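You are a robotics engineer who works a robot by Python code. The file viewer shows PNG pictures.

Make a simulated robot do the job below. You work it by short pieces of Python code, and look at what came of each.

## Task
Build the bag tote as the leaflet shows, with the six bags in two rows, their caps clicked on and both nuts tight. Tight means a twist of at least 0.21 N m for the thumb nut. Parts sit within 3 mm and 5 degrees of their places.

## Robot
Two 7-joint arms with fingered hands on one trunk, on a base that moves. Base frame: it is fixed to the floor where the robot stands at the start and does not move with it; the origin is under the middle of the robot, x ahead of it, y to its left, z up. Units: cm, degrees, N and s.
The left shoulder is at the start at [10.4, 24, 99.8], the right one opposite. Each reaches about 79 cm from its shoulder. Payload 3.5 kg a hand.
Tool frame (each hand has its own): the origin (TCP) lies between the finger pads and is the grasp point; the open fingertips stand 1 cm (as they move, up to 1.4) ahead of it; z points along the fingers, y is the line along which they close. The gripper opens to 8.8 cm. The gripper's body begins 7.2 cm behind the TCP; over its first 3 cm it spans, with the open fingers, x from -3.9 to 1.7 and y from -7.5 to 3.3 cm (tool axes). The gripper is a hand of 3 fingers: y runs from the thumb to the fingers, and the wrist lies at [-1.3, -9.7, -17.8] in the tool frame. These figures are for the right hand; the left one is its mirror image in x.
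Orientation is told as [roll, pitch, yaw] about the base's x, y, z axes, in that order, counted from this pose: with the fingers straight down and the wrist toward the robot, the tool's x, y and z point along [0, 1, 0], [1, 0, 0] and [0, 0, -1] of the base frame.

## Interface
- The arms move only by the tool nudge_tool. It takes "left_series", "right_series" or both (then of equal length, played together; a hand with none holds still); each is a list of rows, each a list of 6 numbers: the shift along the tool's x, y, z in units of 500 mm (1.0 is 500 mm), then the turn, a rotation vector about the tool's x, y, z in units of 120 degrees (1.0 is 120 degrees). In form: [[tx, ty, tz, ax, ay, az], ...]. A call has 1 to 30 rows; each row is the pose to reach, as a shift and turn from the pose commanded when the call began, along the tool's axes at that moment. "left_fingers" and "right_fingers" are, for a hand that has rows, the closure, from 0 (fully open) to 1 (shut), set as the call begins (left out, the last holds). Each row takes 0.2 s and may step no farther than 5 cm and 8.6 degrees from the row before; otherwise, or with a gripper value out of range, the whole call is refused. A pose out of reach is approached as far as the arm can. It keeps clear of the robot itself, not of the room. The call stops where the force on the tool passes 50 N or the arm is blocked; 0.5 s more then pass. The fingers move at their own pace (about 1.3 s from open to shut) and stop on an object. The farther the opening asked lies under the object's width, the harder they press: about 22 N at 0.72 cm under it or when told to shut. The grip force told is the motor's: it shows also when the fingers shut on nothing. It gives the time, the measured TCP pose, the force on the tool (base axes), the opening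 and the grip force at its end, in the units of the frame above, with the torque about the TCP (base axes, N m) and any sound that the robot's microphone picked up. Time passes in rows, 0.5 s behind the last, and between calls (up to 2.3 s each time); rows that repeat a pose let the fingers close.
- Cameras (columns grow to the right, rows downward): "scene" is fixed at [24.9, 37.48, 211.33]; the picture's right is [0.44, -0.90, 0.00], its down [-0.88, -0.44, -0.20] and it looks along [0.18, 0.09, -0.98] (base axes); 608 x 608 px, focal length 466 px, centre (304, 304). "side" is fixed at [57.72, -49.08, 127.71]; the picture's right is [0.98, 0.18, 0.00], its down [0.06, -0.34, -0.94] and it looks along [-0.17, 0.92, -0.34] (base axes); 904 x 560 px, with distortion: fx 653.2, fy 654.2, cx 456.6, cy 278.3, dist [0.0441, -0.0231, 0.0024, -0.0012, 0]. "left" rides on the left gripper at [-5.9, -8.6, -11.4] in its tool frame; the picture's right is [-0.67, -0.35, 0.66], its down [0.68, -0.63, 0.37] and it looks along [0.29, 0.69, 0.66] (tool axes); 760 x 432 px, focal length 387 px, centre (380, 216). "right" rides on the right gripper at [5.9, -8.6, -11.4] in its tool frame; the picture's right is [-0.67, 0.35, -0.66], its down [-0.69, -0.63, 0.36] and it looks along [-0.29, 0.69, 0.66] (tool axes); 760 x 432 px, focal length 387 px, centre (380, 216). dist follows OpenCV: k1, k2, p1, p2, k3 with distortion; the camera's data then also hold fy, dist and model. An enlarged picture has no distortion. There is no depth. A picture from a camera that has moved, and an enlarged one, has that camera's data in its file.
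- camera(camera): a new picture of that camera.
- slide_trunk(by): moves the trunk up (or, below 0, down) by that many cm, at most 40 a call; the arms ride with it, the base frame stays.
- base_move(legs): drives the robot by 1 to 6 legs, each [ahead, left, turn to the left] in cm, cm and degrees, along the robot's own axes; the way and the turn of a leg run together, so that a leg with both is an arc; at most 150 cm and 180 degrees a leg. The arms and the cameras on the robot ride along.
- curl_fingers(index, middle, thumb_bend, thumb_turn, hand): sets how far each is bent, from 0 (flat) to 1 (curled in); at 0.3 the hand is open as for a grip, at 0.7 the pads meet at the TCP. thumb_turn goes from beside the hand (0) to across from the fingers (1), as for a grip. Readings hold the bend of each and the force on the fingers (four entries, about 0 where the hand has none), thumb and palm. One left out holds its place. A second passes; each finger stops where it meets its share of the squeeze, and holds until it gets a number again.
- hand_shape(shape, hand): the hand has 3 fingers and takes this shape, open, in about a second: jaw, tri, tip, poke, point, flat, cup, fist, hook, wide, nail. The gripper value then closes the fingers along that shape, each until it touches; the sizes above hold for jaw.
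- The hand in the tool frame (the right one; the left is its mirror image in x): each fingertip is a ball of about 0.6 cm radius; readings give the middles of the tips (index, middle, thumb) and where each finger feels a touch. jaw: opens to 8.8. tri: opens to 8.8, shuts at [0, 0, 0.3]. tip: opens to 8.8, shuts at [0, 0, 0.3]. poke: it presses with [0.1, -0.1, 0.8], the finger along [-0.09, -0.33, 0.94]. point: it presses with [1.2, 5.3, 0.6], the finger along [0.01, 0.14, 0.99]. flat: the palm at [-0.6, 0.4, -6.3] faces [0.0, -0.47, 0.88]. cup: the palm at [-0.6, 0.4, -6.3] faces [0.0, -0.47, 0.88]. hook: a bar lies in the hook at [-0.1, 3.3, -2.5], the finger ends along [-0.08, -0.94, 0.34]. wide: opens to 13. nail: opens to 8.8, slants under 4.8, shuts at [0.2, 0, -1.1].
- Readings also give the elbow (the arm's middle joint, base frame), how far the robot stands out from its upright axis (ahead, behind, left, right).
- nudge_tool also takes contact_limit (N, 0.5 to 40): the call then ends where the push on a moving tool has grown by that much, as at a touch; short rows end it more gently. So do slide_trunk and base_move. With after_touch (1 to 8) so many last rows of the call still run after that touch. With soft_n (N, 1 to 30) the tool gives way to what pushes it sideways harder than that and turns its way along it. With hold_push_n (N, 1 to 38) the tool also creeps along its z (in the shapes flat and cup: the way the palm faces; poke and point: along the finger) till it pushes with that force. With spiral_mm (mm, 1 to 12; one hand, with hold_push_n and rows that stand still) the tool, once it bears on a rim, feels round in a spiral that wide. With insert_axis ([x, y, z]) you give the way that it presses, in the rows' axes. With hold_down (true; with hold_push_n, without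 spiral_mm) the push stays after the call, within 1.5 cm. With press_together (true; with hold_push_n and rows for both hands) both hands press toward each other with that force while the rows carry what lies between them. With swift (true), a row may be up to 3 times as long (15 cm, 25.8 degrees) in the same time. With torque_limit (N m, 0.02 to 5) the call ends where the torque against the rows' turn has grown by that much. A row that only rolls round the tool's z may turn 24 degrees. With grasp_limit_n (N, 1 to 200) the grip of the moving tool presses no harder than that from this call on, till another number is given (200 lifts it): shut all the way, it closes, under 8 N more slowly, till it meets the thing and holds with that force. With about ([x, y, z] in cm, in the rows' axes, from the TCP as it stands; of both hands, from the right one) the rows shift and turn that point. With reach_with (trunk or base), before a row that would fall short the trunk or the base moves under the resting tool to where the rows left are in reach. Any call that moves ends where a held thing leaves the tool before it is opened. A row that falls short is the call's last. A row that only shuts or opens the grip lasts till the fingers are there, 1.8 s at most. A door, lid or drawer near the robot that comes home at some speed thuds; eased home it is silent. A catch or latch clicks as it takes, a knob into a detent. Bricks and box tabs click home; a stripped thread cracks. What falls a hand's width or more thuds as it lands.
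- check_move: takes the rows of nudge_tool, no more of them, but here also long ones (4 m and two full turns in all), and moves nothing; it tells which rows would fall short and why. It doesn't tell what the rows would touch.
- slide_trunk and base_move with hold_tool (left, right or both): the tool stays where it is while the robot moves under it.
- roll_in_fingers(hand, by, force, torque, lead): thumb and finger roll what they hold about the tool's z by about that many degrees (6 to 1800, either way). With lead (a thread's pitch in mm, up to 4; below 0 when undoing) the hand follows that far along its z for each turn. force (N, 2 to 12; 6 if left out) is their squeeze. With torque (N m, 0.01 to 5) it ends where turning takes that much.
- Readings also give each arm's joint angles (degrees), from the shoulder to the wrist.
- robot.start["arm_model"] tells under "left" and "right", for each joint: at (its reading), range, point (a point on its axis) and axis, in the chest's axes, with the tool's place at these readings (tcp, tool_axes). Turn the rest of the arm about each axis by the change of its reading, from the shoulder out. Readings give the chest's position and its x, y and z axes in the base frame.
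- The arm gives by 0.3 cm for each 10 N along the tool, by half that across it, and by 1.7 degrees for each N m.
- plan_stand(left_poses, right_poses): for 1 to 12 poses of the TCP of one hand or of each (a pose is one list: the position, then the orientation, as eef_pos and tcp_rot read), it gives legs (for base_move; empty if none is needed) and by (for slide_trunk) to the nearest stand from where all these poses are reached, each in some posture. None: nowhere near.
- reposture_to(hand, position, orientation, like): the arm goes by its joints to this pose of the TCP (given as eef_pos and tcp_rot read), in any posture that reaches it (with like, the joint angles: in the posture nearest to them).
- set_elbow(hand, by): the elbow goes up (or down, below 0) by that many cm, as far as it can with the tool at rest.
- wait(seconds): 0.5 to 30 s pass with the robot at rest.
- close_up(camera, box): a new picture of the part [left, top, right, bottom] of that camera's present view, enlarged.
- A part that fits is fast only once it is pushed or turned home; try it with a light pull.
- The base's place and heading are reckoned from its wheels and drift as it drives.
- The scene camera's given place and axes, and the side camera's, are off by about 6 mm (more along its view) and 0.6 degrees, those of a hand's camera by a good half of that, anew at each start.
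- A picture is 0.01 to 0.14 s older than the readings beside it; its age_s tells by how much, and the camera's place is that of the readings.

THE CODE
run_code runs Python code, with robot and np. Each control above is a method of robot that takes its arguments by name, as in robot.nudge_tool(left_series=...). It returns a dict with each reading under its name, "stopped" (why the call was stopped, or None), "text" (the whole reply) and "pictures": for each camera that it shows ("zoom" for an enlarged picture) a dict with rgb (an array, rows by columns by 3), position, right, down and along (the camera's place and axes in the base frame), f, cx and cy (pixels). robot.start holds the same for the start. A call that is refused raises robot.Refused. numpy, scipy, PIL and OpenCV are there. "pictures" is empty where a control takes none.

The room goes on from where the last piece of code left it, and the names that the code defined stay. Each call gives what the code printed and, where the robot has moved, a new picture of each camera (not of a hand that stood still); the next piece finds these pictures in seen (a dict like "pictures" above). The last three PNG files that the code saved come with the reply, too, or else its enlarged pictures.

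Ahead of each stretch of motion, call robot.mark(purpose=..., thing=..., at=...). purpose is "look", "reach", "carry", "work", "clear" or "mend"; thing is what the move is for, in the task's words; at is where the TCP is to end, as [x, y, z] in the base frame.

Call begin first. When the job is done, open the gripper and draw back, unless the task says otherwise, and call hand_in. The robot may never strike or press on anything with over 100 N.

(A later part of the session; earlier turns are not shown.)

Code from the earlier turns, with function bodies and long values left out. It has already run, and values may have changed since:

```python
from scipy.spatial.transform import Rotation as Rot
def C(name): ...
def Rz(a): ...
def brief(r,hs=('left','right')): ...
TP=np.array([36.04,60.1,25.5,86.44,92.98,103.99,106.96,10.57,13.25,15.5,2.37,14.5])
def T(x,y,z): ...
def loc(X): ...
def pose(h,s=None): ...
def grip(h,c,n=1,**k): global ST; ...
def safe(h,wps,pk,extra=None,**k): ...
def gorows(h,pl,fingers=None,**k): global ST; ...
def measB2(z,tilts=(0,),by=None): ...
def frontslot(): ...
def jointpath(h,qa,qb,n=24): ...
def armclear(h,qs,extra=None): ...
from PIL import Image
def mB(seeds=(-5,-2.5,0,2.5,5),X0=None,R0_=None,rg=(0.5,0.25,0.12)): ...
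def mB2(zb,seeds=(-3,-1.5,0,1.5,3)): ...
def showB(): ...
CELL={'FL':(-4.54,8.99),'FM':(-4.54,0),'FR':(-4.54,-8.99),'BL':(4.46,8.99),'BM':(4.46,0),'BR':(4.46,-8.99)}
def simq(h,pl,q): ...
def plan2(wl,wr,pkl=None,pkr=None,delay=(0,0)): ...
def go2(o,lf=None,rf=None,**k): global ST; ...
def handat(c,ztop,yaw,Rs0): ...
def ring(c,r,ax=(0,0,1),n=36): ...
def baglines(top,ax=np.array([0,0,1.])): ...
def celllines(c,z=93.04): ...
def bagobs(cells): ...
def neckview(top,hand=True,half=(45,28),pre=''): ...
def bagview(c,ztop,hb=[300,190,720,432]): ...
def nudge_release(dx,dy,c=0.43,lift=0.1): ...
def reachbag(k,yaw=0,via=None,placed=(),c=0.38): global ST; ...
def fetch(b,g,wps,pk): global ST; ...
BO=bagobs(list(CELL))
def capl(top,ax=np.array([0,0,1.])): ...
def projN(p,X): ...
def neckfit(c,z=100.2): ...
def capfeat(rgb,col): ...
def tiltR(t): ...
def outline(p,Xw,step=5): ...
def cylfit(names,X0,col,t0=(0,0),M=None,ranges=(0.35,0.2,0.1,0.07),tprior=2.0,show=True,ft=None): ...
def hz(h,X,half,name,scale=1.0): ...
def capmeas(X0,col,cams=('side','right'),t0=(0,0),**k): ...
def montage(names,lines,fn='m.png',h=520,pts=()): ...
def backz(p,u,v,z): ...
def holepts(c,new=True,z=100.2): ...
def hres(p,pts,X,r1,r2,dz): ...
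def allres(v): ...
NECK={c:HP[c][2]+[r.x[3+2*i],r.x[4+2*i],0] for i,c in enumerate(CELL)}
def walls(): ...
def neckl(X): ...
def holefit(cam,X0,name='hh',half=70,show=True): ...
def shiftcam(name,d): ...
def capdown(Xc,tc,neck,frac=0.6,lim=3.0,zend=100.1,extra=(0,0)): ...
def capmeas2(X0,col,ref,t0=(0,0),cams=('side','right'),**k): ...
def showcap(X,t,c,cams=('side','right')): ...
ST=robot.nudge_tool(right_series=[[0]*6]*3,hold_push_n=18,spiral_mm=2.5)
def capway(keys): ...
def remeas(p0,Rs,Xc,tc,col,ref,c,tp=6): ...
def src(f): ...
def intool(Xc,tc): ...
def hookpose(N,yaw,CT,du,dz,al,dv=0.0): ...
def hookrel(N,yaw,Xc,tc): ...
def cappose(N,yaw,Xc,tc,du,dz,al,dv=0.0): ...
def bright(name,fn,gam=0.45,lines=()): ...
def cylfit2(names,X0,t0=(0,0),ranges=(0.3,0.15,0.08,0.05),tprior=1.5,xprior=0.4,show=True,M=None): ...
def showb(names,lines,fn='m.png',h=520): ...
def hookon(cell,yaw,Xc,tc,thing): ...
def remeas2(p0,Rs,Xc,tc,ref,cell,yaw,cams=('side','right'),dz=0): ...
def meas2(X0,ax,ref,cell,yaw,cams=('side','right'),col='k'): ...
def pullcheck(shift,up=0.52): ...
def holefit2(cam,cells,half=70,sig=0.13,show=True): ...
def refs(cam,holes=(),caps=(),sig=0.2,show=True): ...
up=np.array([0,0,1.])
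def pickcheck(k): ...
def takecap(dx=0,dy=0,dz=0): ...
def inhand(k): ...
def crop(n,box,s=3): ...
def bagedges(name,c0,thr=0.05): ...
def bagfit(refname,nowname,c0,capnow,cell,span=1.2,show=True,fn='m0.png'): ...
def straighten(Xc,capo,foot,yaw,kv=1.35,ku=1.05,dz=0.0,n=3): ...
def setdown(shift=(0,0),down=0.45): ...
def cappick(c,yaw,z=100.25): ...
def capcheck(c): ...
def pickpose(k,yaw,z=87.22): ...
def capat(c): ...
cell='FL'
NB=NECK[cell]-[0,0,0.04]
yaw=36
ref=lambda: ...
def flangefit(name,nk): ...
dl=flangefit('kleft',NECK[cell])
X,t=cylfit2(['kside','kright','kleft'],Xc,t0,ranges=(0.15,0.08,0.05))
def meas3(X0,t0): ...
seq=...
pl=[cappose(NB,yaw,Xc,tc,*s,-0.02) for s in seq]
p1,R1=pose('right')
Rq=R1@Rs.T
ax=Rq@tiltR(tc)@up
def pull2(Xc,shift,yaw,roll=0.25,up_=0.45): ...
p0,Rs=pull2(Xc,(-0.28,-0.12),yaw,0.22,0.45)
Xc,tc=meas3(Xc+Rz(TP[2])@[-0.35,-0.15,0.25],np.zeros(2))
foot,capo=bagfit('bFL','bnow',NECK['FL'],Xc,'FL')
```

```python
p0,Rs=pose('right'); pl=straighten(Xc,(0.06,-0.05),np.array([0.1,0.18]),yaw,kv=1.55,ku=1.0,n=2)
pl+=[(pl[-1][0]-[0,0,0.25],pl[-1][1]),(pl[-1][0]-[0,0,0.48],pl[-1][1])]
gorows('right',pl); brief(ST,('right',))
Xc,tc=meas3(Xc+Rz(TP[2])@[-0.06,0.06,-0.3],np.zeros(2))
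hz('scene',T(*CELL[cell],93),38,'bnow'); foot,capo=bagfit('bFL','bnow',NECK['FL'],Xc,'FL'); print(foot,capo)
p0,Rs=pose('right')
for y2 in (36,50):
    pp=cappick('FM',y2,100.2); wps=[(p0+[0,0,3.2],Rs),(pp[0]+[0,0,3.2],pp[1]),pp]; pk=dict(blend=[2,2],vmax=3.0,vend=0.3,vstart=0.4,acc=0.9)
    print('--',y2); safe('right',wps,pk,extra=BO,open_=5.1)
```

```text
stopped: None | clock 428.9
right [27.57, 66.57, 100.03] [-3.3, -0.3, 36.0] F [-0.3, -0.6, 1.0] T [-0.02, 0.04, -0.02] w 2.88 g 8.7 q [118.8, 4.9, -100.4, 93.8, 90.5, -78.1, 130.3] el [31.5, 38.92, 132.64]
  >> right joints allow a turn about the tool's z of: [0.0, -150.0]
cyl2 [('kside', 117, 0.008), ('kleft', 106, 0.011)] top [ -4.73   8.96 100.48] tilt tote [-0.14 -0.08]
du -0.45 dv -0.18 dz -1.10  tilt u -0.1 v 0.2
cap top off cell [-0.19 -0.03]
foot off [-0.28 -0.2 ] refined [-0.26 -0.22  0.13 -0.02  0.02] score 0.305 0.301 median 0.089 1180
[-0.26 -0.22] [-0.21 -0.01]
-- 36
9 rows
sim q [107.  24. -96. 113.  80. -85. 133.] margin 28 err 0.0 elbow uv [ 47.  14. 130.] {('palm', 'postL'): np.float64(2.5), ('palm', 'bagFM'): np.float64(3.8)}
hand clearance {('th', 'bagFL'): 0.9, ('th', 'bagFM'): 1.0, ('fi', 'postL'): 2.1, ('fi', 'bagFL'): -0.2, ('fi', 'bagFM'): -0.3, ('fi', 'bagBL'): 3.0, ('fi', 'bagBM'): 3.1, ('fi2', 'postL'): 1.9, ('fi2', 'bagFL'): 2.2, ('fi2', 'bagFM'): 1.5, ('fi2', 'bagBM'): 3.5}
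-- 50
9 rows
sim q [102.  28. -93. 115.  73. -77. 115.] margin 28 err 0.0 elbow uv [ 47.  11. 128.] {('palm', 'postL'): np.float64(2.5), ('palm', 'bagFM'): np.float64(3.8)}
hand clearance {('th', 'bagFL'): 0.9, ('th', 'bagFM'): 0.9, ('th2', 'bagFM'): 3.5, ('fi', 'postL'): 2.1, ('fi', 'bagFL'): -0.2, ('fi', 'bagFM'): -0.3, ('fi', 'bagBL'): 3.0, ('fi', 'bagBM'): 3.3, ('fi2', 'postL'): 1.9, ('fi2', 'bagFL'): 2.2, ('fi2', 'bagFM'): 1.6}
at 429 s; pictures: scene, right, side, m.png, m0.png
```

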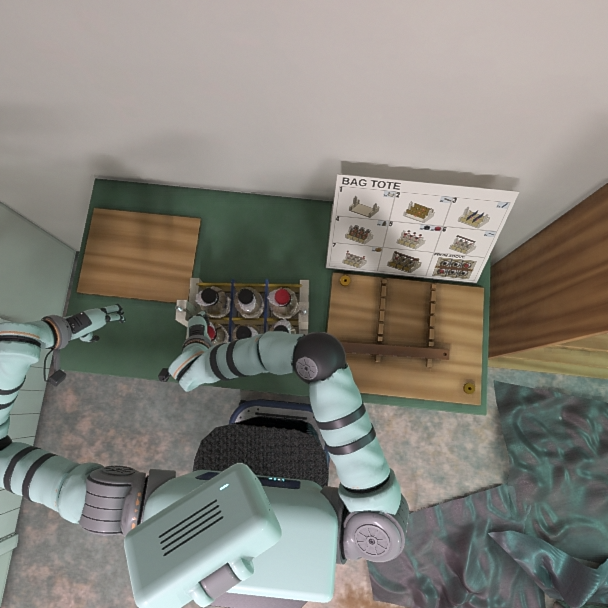

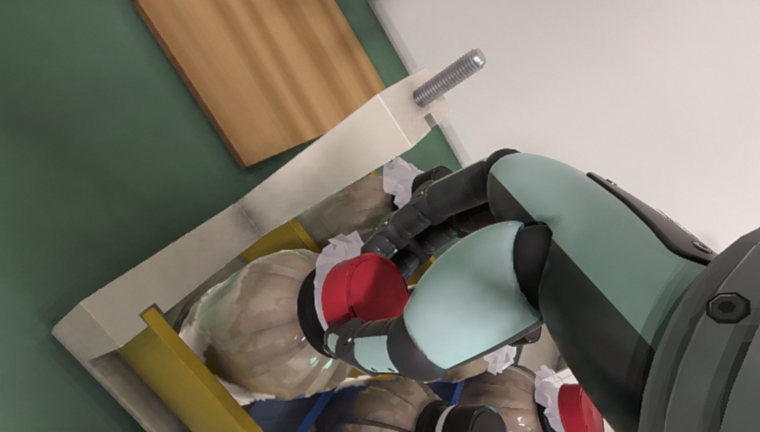

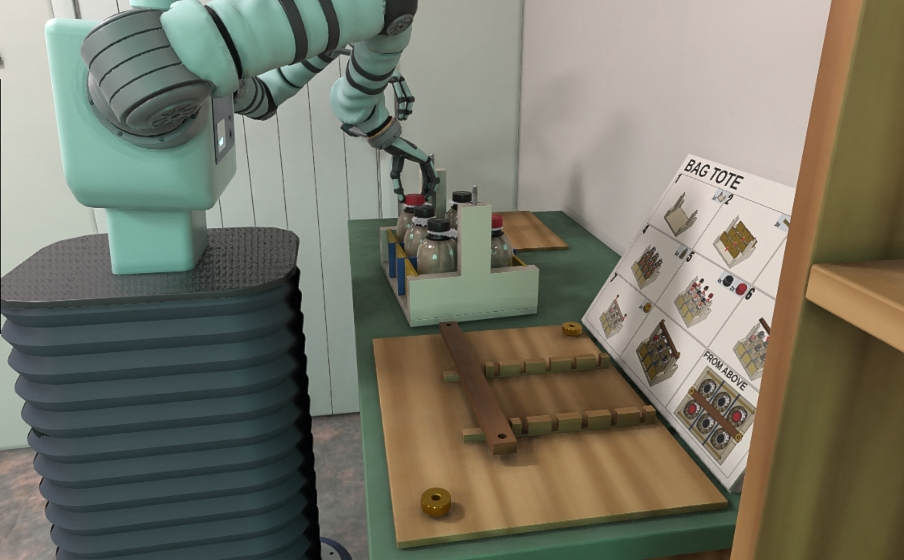

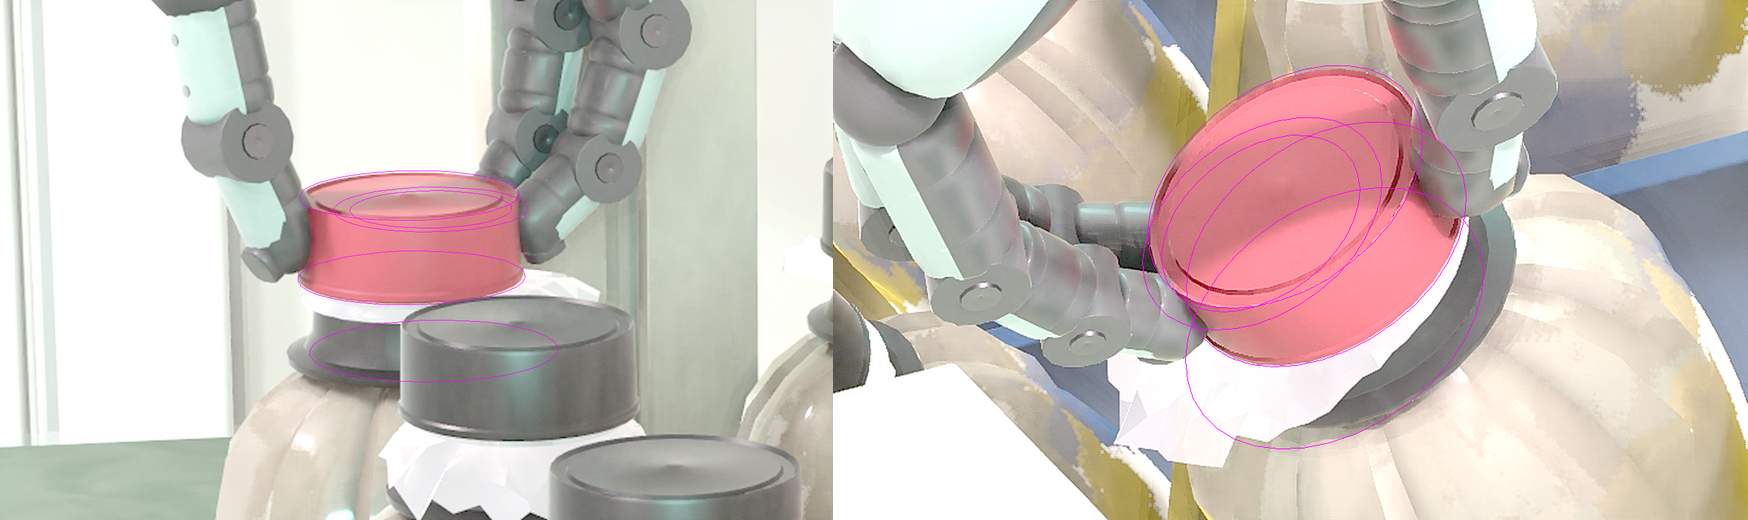

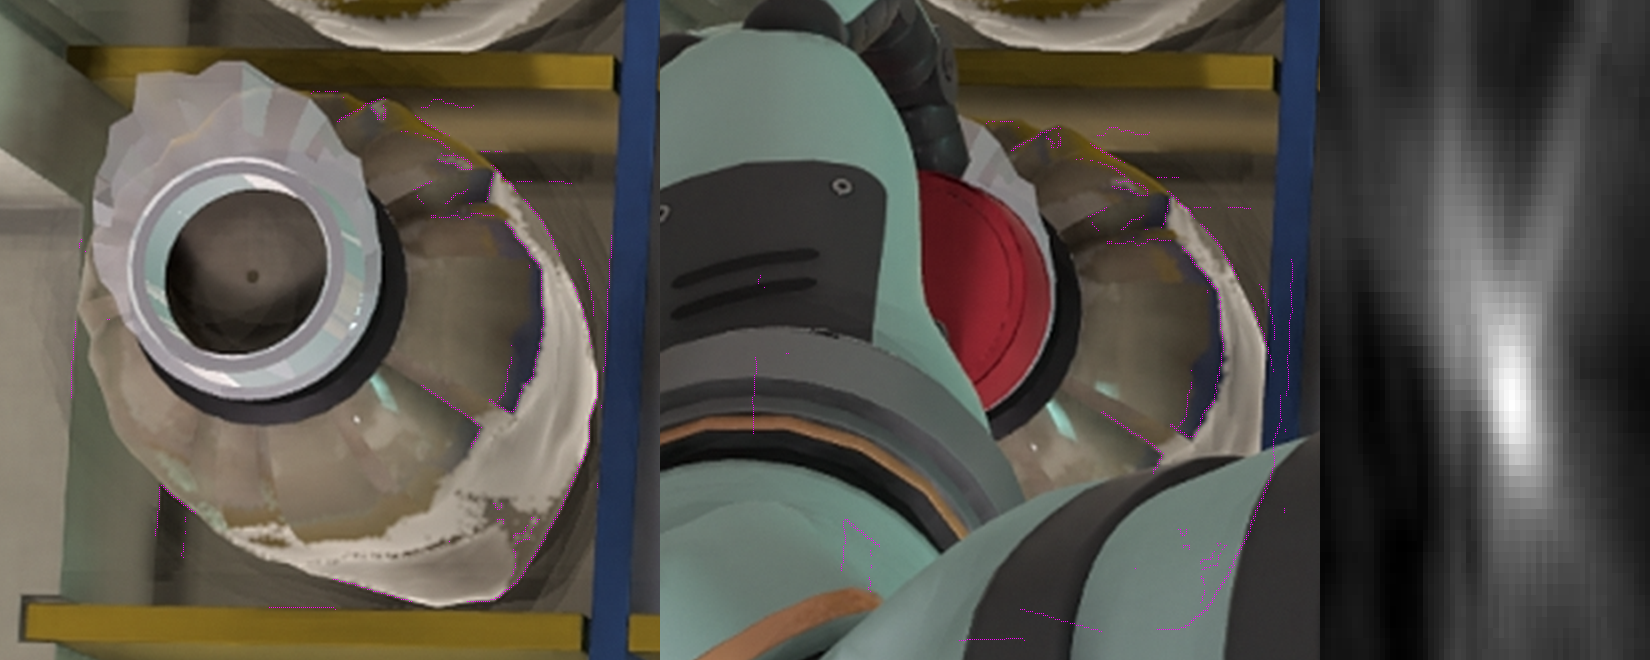

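```python
robot.mark(purpose='mend',thing='front-left bag',at=[float(v_) for v_ in pose('right')[0]+Rz(TP[2])@[0.2,0.05,0]])
p0,Rs=pose('right'); d=Rz(TP[2])@np.array([0.13,0.03,0])
gorows('right',[(p0+[0,0,0.35],Rs),(p0+d+[0,0,0.62],Rs),(p0+d+[0,0,0.45],Rs)]); brief(ST,('right',))
Xc,tc=meas3(Xc+Rz(TP[2])@[0.2,0.05,0.25],np.zeros(2))
hz('scene',T(*CELL[cell],93),38,'bnow'); foot,capo=bagfit('bFL','bnow',NECK['FL'],Xc,'FL'); print(foot,capo)
```

```text
stopped: None | clock 429.7
right [27.82, 66.65, 100.52] [-3.3, -0.3, 36.0] F [0.6, 0.0, -4.1] T [0.05, 0.02, 0.0] w 2.88 g 8.9 q [119.1, 5.4, -100.0, 93.8, 91.1, -78.1, 129.7] el [31.54, 38.38, 133.05]
  >> right joints allow a turn about the tool's z of: [0.0, -150.0]
cyl2 [('kside', 119, 0.005), ('kleft', 103, 0.01)] top [ -4.53   9.   100.88] tilt tote [ 0.42 -0.62]
du -0.22 dv -0.17 dz -0.70  tilt u -0.7 v -0.3
cap top off cell [0.01 0.01]
foot off [0.24 0.08] refined [ 0.21  0.14  0.06 -0.02 -0.09] score 0.365 0.382 median 0.081 1180
[0.21 0.14] [-0.01 -0.09]
at 430 s; pictures: scene, right, side, m.png, m0.png
```

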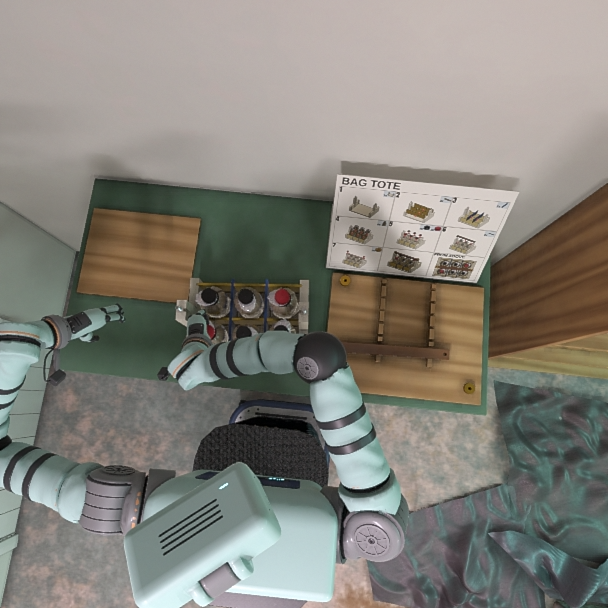

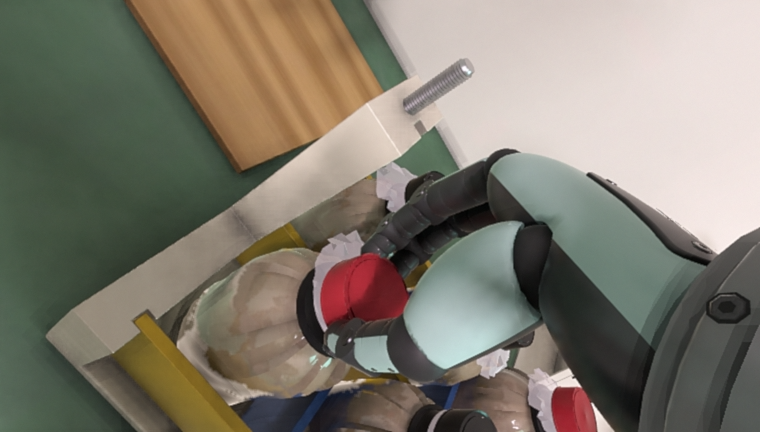

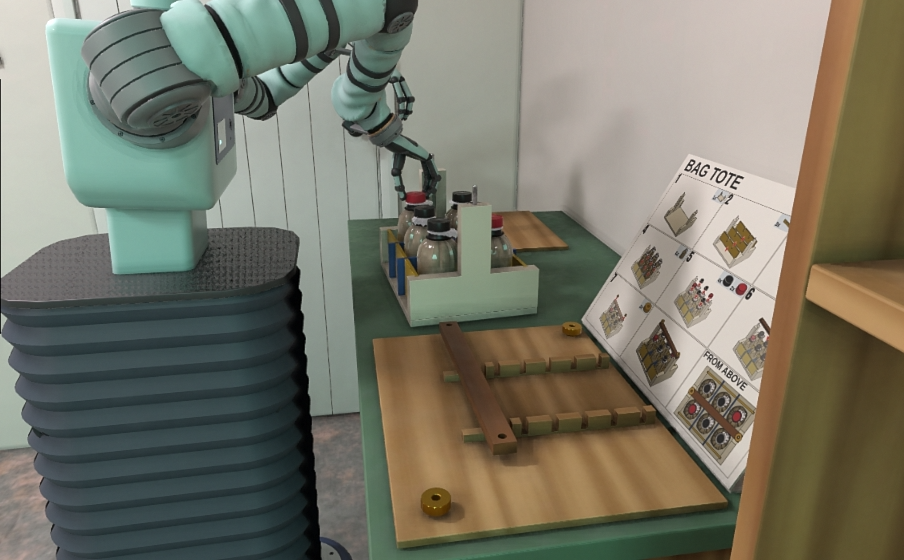

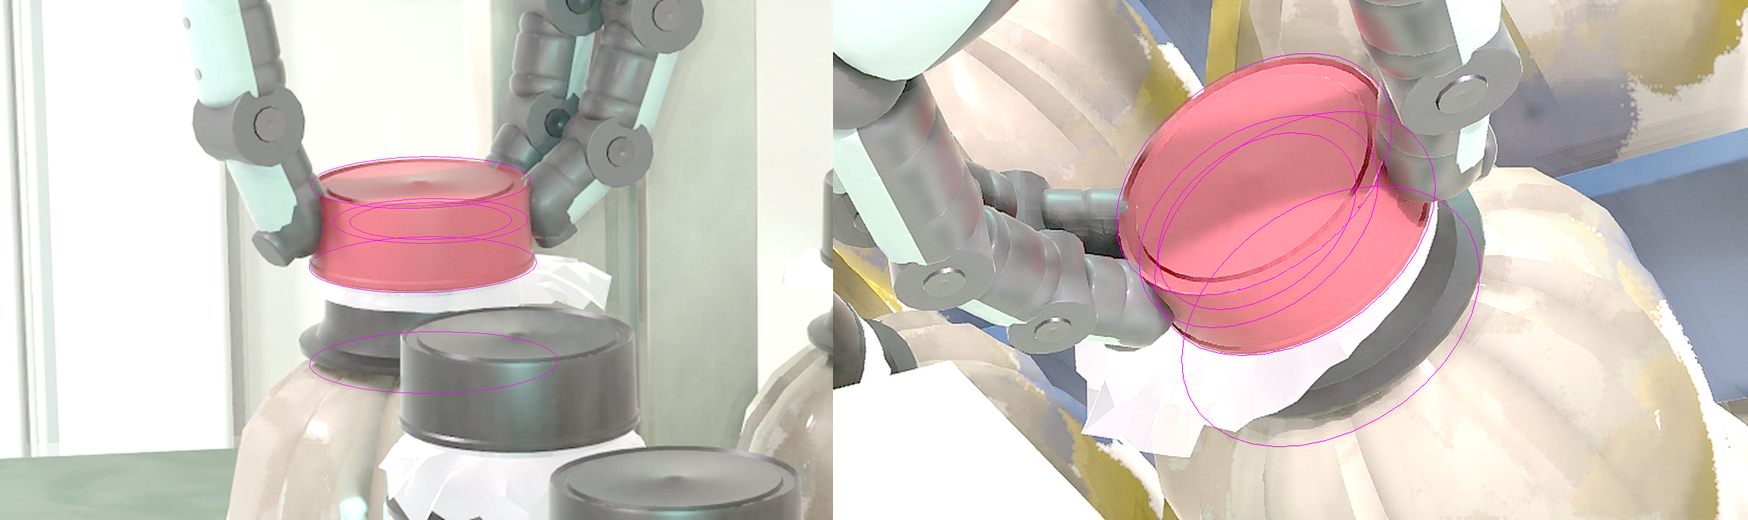

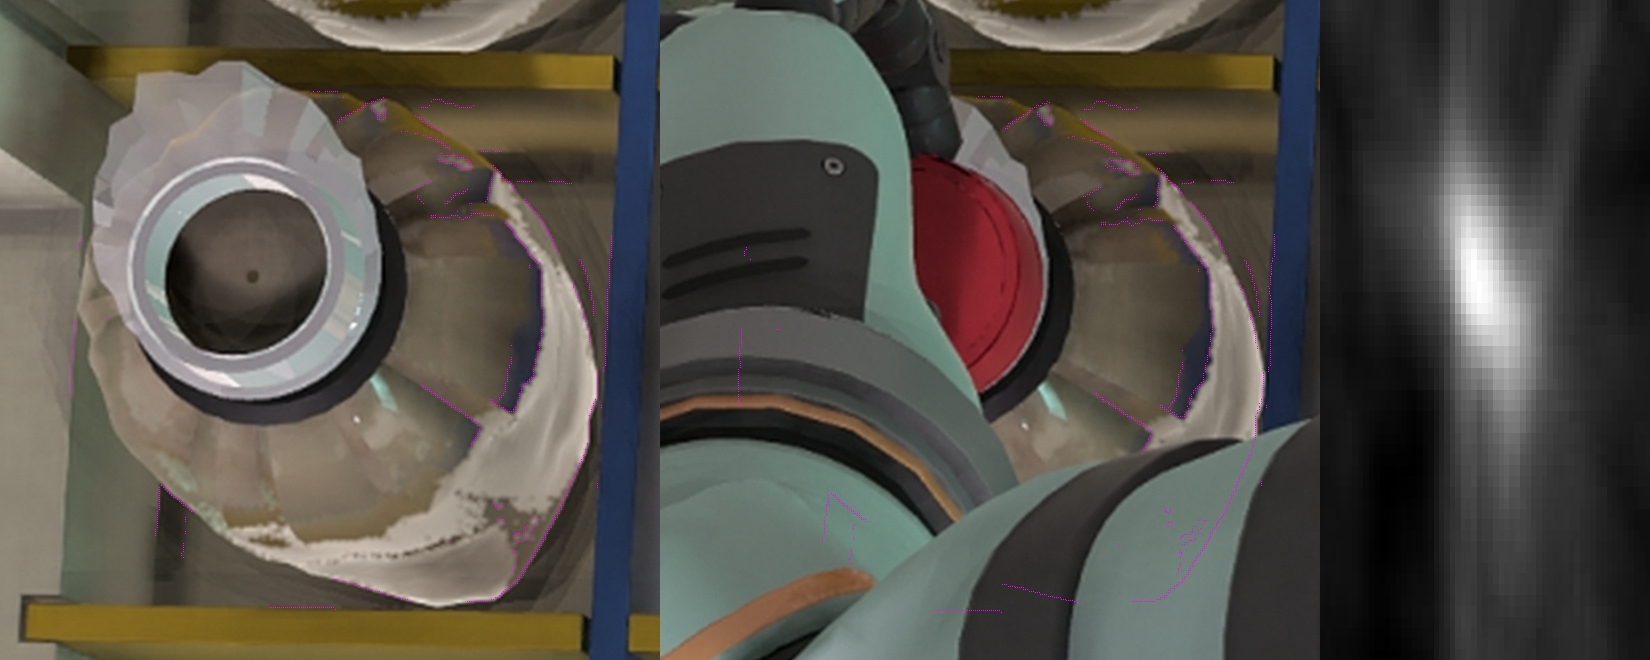

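```python
p0,Rs=pose('right'); d=Rz(TP[2])@np.array([-0.02,-0.01,0])
gorows('right',[(p0+d-[0,0,0.25],Rs),(p0+d-[0,0,0.45],Rs),(p0+d-[0,0,0.58],Rs)]); brief(ST,('right',))
Xc,tc=meas3(Xc+Rz(TP[2])@[-0.08,0.0,-0.4],np.zeros(2))
hz('scene',T(*CELL[cell],93),38,'bnow'); foot,capo=bagfit('bFL','bnow',NECK['FL'],Xc,'FL'); print(foot,capo)
```

```text
stopped: None | clock 430.6
right [27.83, 66.67, 100.09] [-3.3, -0.4, 36.1] F [0.3, -0.3, 2.0] T [0.0, 0.01, -0.03] w 2.88 g 9.4 q [118.5, 5.2, -100.5, 93.6, 90.3, -77.9, 129.8] el [31.68, 38.61, 133.06]
  >> right joints allow a turn about the tool's z of: [0.0, -150.0]
cyl2 [('kside', 119, 0.01), ('kleft', 104, 0.01)] top [ -4.41   8.89 100.47] tilt tote [ 0.13 -0.27]
du -0.13 dv -0.29 dz -1.11  tilt u -0.3 v -0.1
cap top off cell [ 0.13 -0.1 ]
foot off [ 0.12 -0.24] refined [ 0.1  -0.3   0.14  0.    0.06] score 0.338 0.345 median 0.084 1180
[ 0.1 -0.3] [ 0.13 -0.04]
at 431 s; pictures: scene, right, side, m.png, m0.png
```

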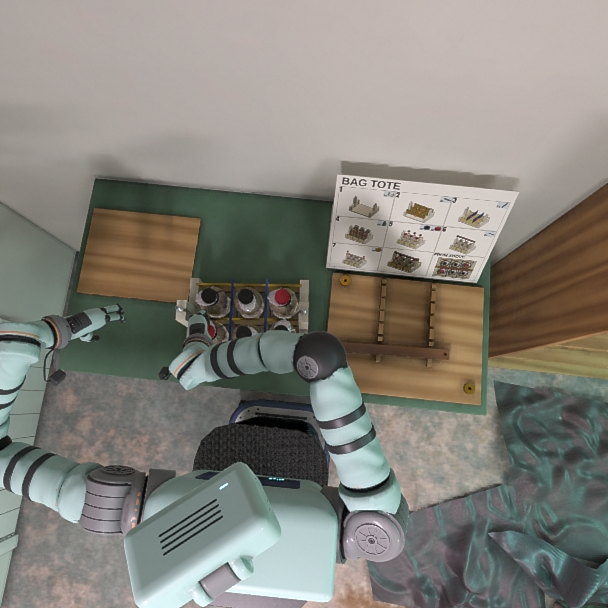

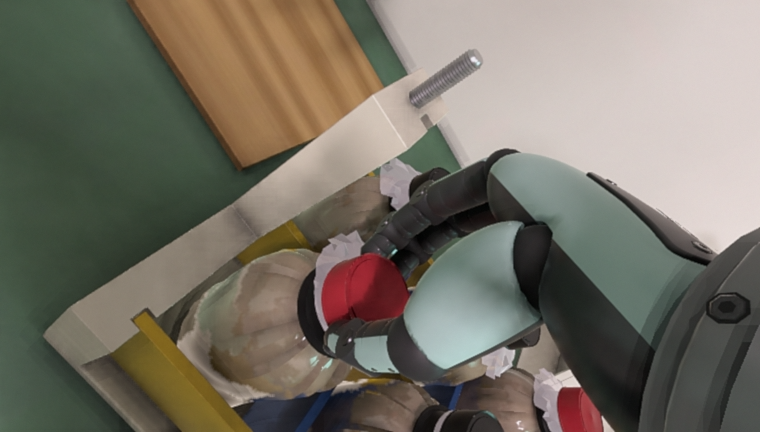

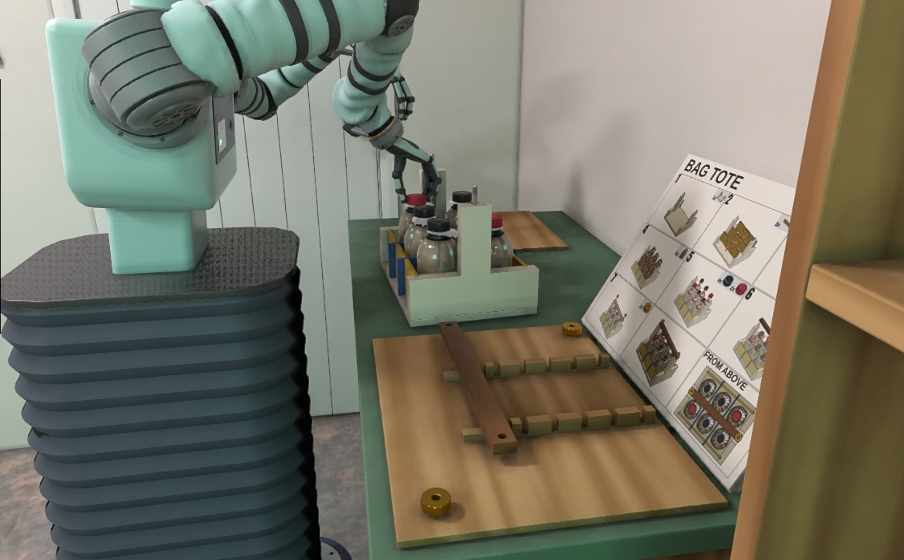

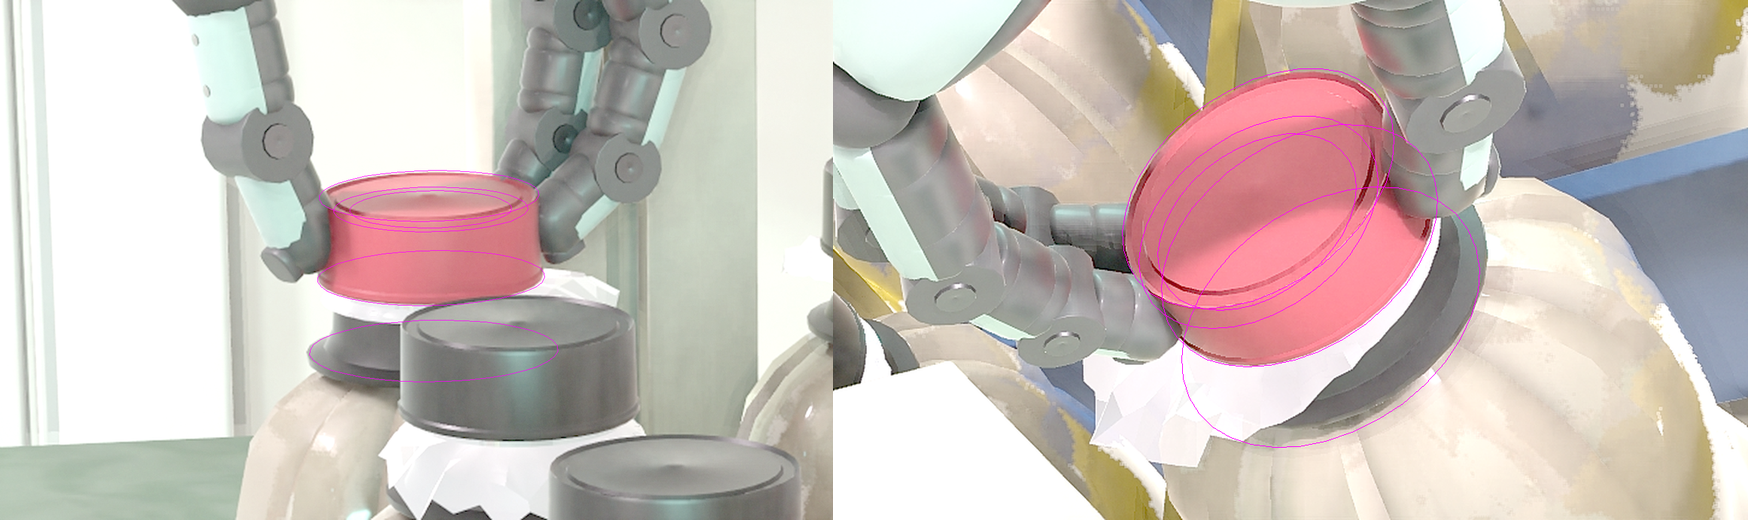

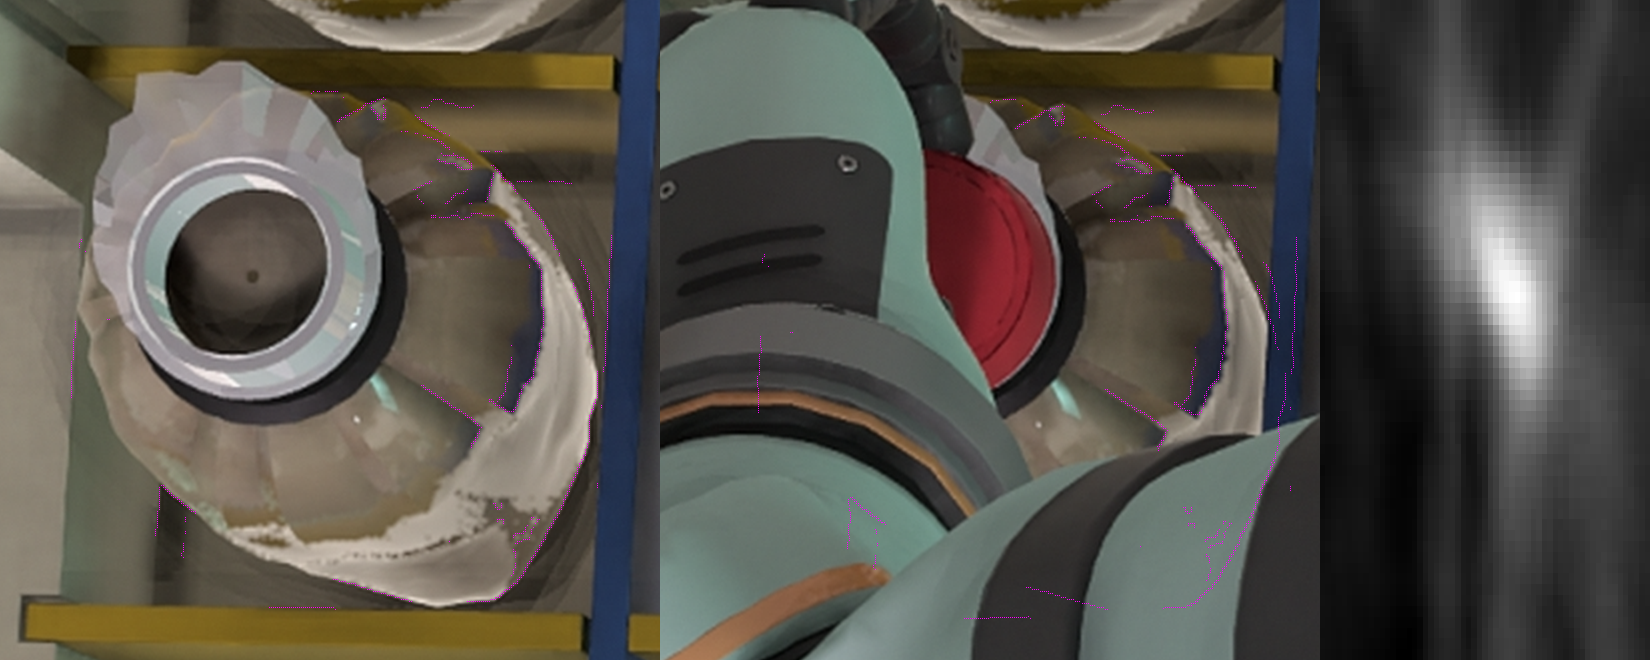

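```python
robot.mark(purpose='clear',thing='red cap',at=[float(v_) for v_ in pose('right')[0]+[0,0,3.2]])
grip('right',0.42)
Xc,tc=meas3(Xc,np.zeros(2))
hz('scene',T(*CELL[cell],93),38,'bnow'); foot,capo=bagfit('bFL','bnow',NECK['FL'],Xc,'FL'); print(foot,capo)
```

```text
stopped: None | clock 431.9
right [27.96, 66.75, 99.93] [-3.3, -0.4, 36.1] F [-0.6, 0.2, 0.3] T [0.04, -0.02, -0.01] w 5.01 g 0.0 q [118.4, 4.9, -100.5, 93.2, 90.2, -77.8, 129.8] el [31.45, 38.83, 132.66]
  >> right joints allow a turn about the tool's z of: [0.0, -150.0]
tips [[0.44, 3.17, 0.29], [-0.87, 3.09, 0.29], [-0.05, -3.18, 0.32]] ff [0.0, 0.0, 0.0, 0.0, 0.1, 0.0]
cyl2 [('kside', 120, 0.011), ('kleft', 108, 0.009)] top [ -4.36   8.83 100.46] tilt tote [ 0.28 -0.04]
du -0.10 dv -0.36 dz -1.12  tilt u -0.1 v -0.3
cap top off cell [ 0.18 -0.16]
foot off [ 0.16 -0.16] refined [ 0.13 -0.22  0.14 -0.01  0.03] score 0.363 0.365 median 0.084 1180
[ 0.13 -0.22] [ 0.17 -0.13]
at 432 s; pictures: scene, right, side, m.png, m0.png
```

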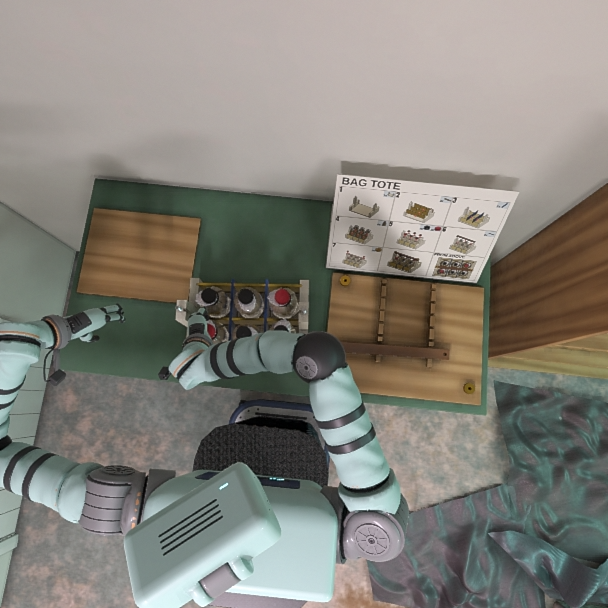

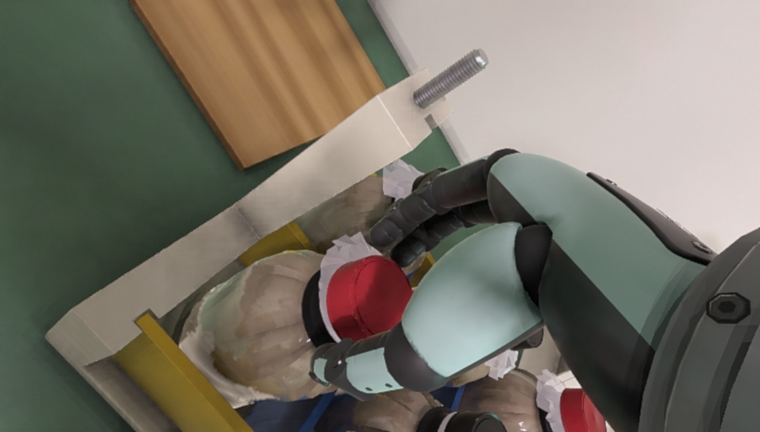

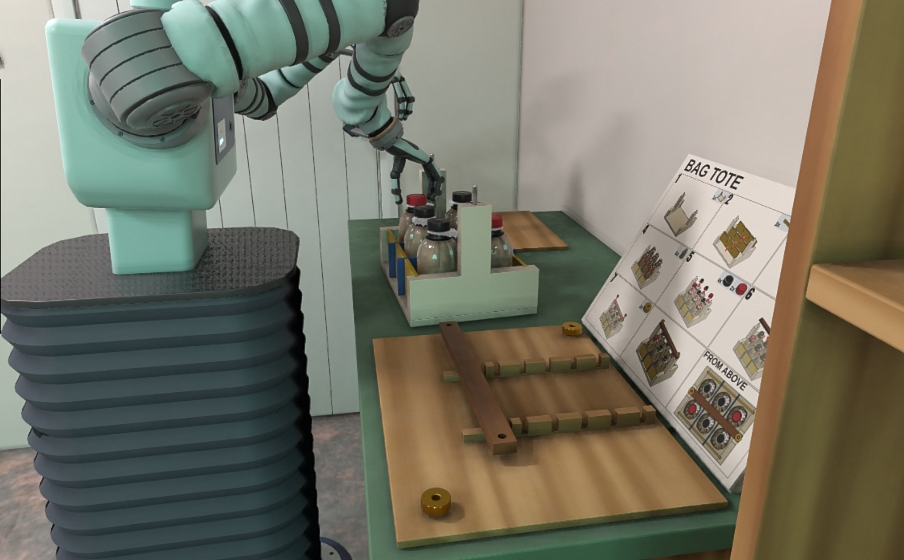

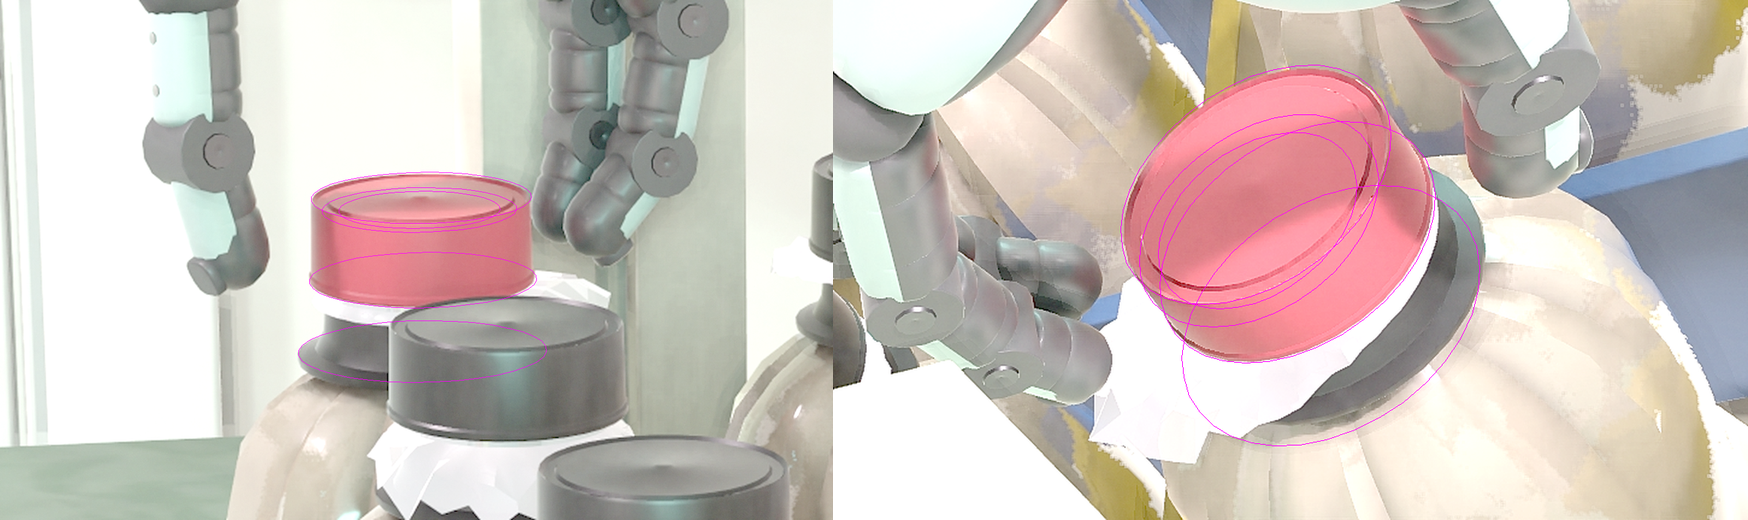

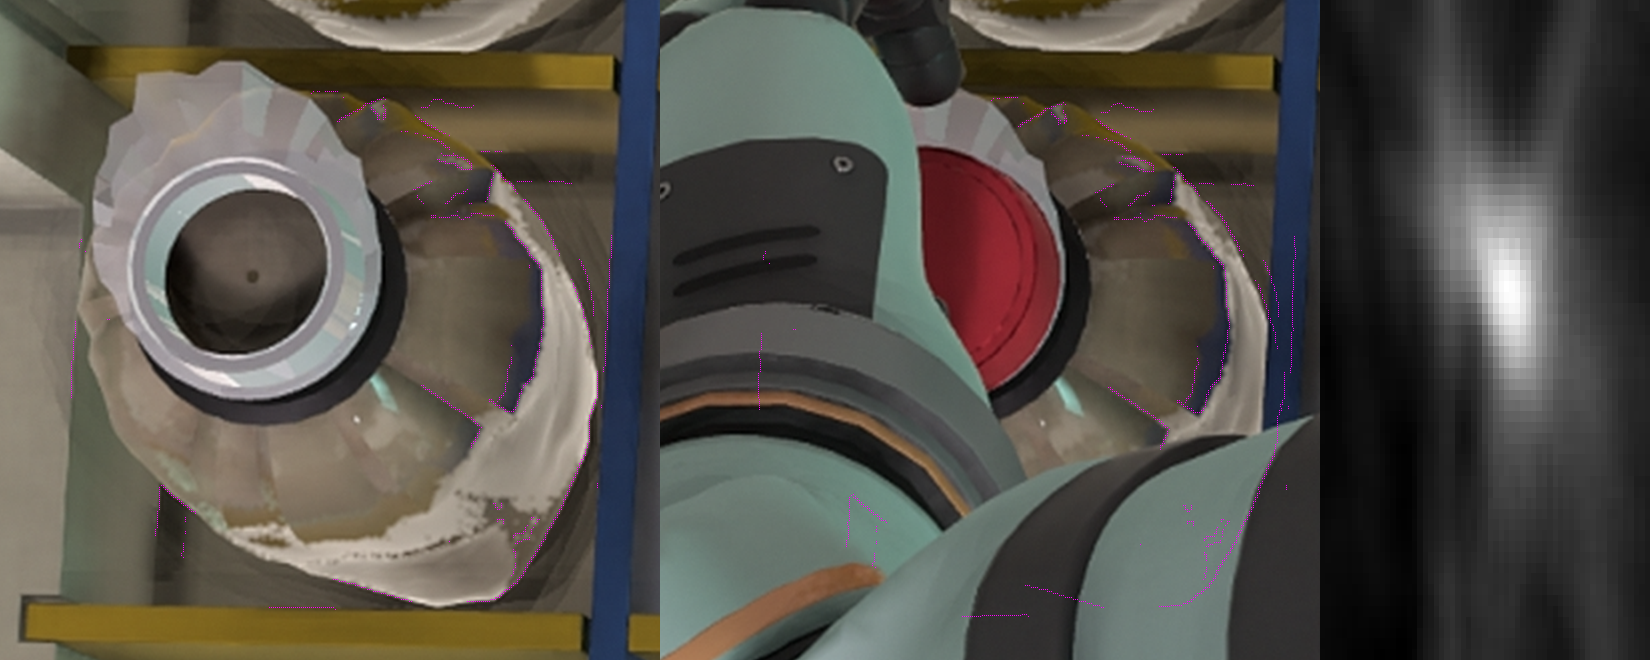

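```python
FLc=np.r_[Xc[:2],100.45]
hz('scene',T(*CELL[cell],93),38,'bstand'); hz('left',T(*CELL[cell],92),130,'lstand'); shiftcam('lstand',dl); hz('side',T(*CELL[cell],96),45,'sstand')
robot.mark(purpose='mend',thing='front-left bag',at=[float(v_) for v_ in pose('right')[0]+Rz(TP[2])@[-0.15,0.1,0]])
grip('right',0.62,grasp_limit_n=9); grip('right',1.0,grasp_limit_n=9)
p0,Rs=pose('right'); d=Rz(TP[2])@np.array([-0.06,0.03,0])
gorows('right',[(p0+[0,0,0.25],Rs),(p0+d+[0,0,0.36],Rs)]); brief(ST,('right',))
Xc,tc=meas3(Xc+Rz(TP[2])@[-0.15,0.05,0.2],np.zeros(2))
hz('scene',T(*CELL[cell],93),38,'bnow'); hz('left',T(*CELL[cell],92),130,'lnow'); shiftcam('lnow',dl); hz('side',T(*CELL[cell],96),45,'snow')
print(bagfit('bFL','bnow',NECK['FL'],Xc,'FL',show=False)); print(bagfit('bstand','bnow',FLc,Xc,'FL',span=0.8))
def flick(a,b_,s=1.6):
    A=C(a)['rgb'].astype(float); B=C(b_)['rgb'].astype(float); g=lambda x:255*np.clip(x.mean(2)/170,0,1)**0.7
    im=Image.fromarray(np.dstack([g(A),g(B),g(B)]).astype(np.uint8)); return np.array(im.resize((int(im.width*600/im.height),600),Image.LANCZOS))
Image.fromarray(np.hstack([flick('lstand','lnow'),flick('sstand','snow')])).save('m1.png')
```

```text
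stopped: None | clock 433.2
right [27.95, 66.74, 99.94] [-3.3, -0.4, 36.1] F [-0.8, 0.8, 0.3] T [-0.02, 0.01, -0.04] w 3.32 g 0.0 q [118.4, 4.9, -100.5, 93.2, 90.3, -77.8, 129.8] el [31.45, 38.83, 132.66]
  >> right joints allow a turn about the tool's z of: [0.0, -150.0]
tips [[0.45, 2.29, 0.33], [-0.87, 2.29, 0.36], [0.03, -2.32, 0.28]] ff [0.1, 0.1, 0.0, 0.1, 0.1, 0.1]
stopped: None | clock 433.9
right [27.97, 66.76, 99.94] [-3.3, -0.4, 36.1] F [0.3, 0.7, 0.6] T [0.0, 0.03, 0.03] w 2.87 g 6.6 q [118.4, 4.9, -100.5, 93.2, 90.3, -77.8, 129.8] el [31.45, 38.83, 132.66]
  >> right joints allow a turn about the tool's z of: [0.0, -150.0]
tips [[0.49, 1.84, 0.35], [-0.94, 2.17, 0.38], [0.03, -2.32, 0.28]] ff [1.2, 1.4, 0.0, 0.0, 1.9, 0.0]
stopped: None | clock 434.8
right [27.75, 66.69, 100.22] [-3.3, -0.5, 36.1] F [-0.9, 0.0, -3.1] T [0.01, -0.03, 0.02] w 2.77 g 8.8 q [118.7, 5.1, -100.4, 93.6, 90.5, -78.0, 130.0] el [31.59, 38.56, 132.75]
  >> right joints allow a turn about the tool's z of: [0.0, -150.0]
cyl2 [('kside', 123, 0.005), ('kleft', 100, 0.01)] top [ -4.52   8.77 100.62] tilt tote [2.43 0.09]
du -0.27 dv -0.34 dz -0.96  tilt u -0.3 v -2.4
cap top off cell [ 0.02 -0.22]
foot off [0.08 0.4 ] refined [-0.01  0.4   0.04  0.02 -0.03] score 0.326 0.327 median 0.075 1180
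(array([-0.01,  0.4 ]), array([ 0.04, -0.26]))
foot off [0.04 0.36] refined [ 0.05  0.4  -0.03  0.02 -0.03] score 0.489 0.486 median 0.156 847
(array([0.05, 0.4 ]), array([ 0.04, -0.25]))
at 435 s; pictures: scene, right, side, m.png, m0.png
```

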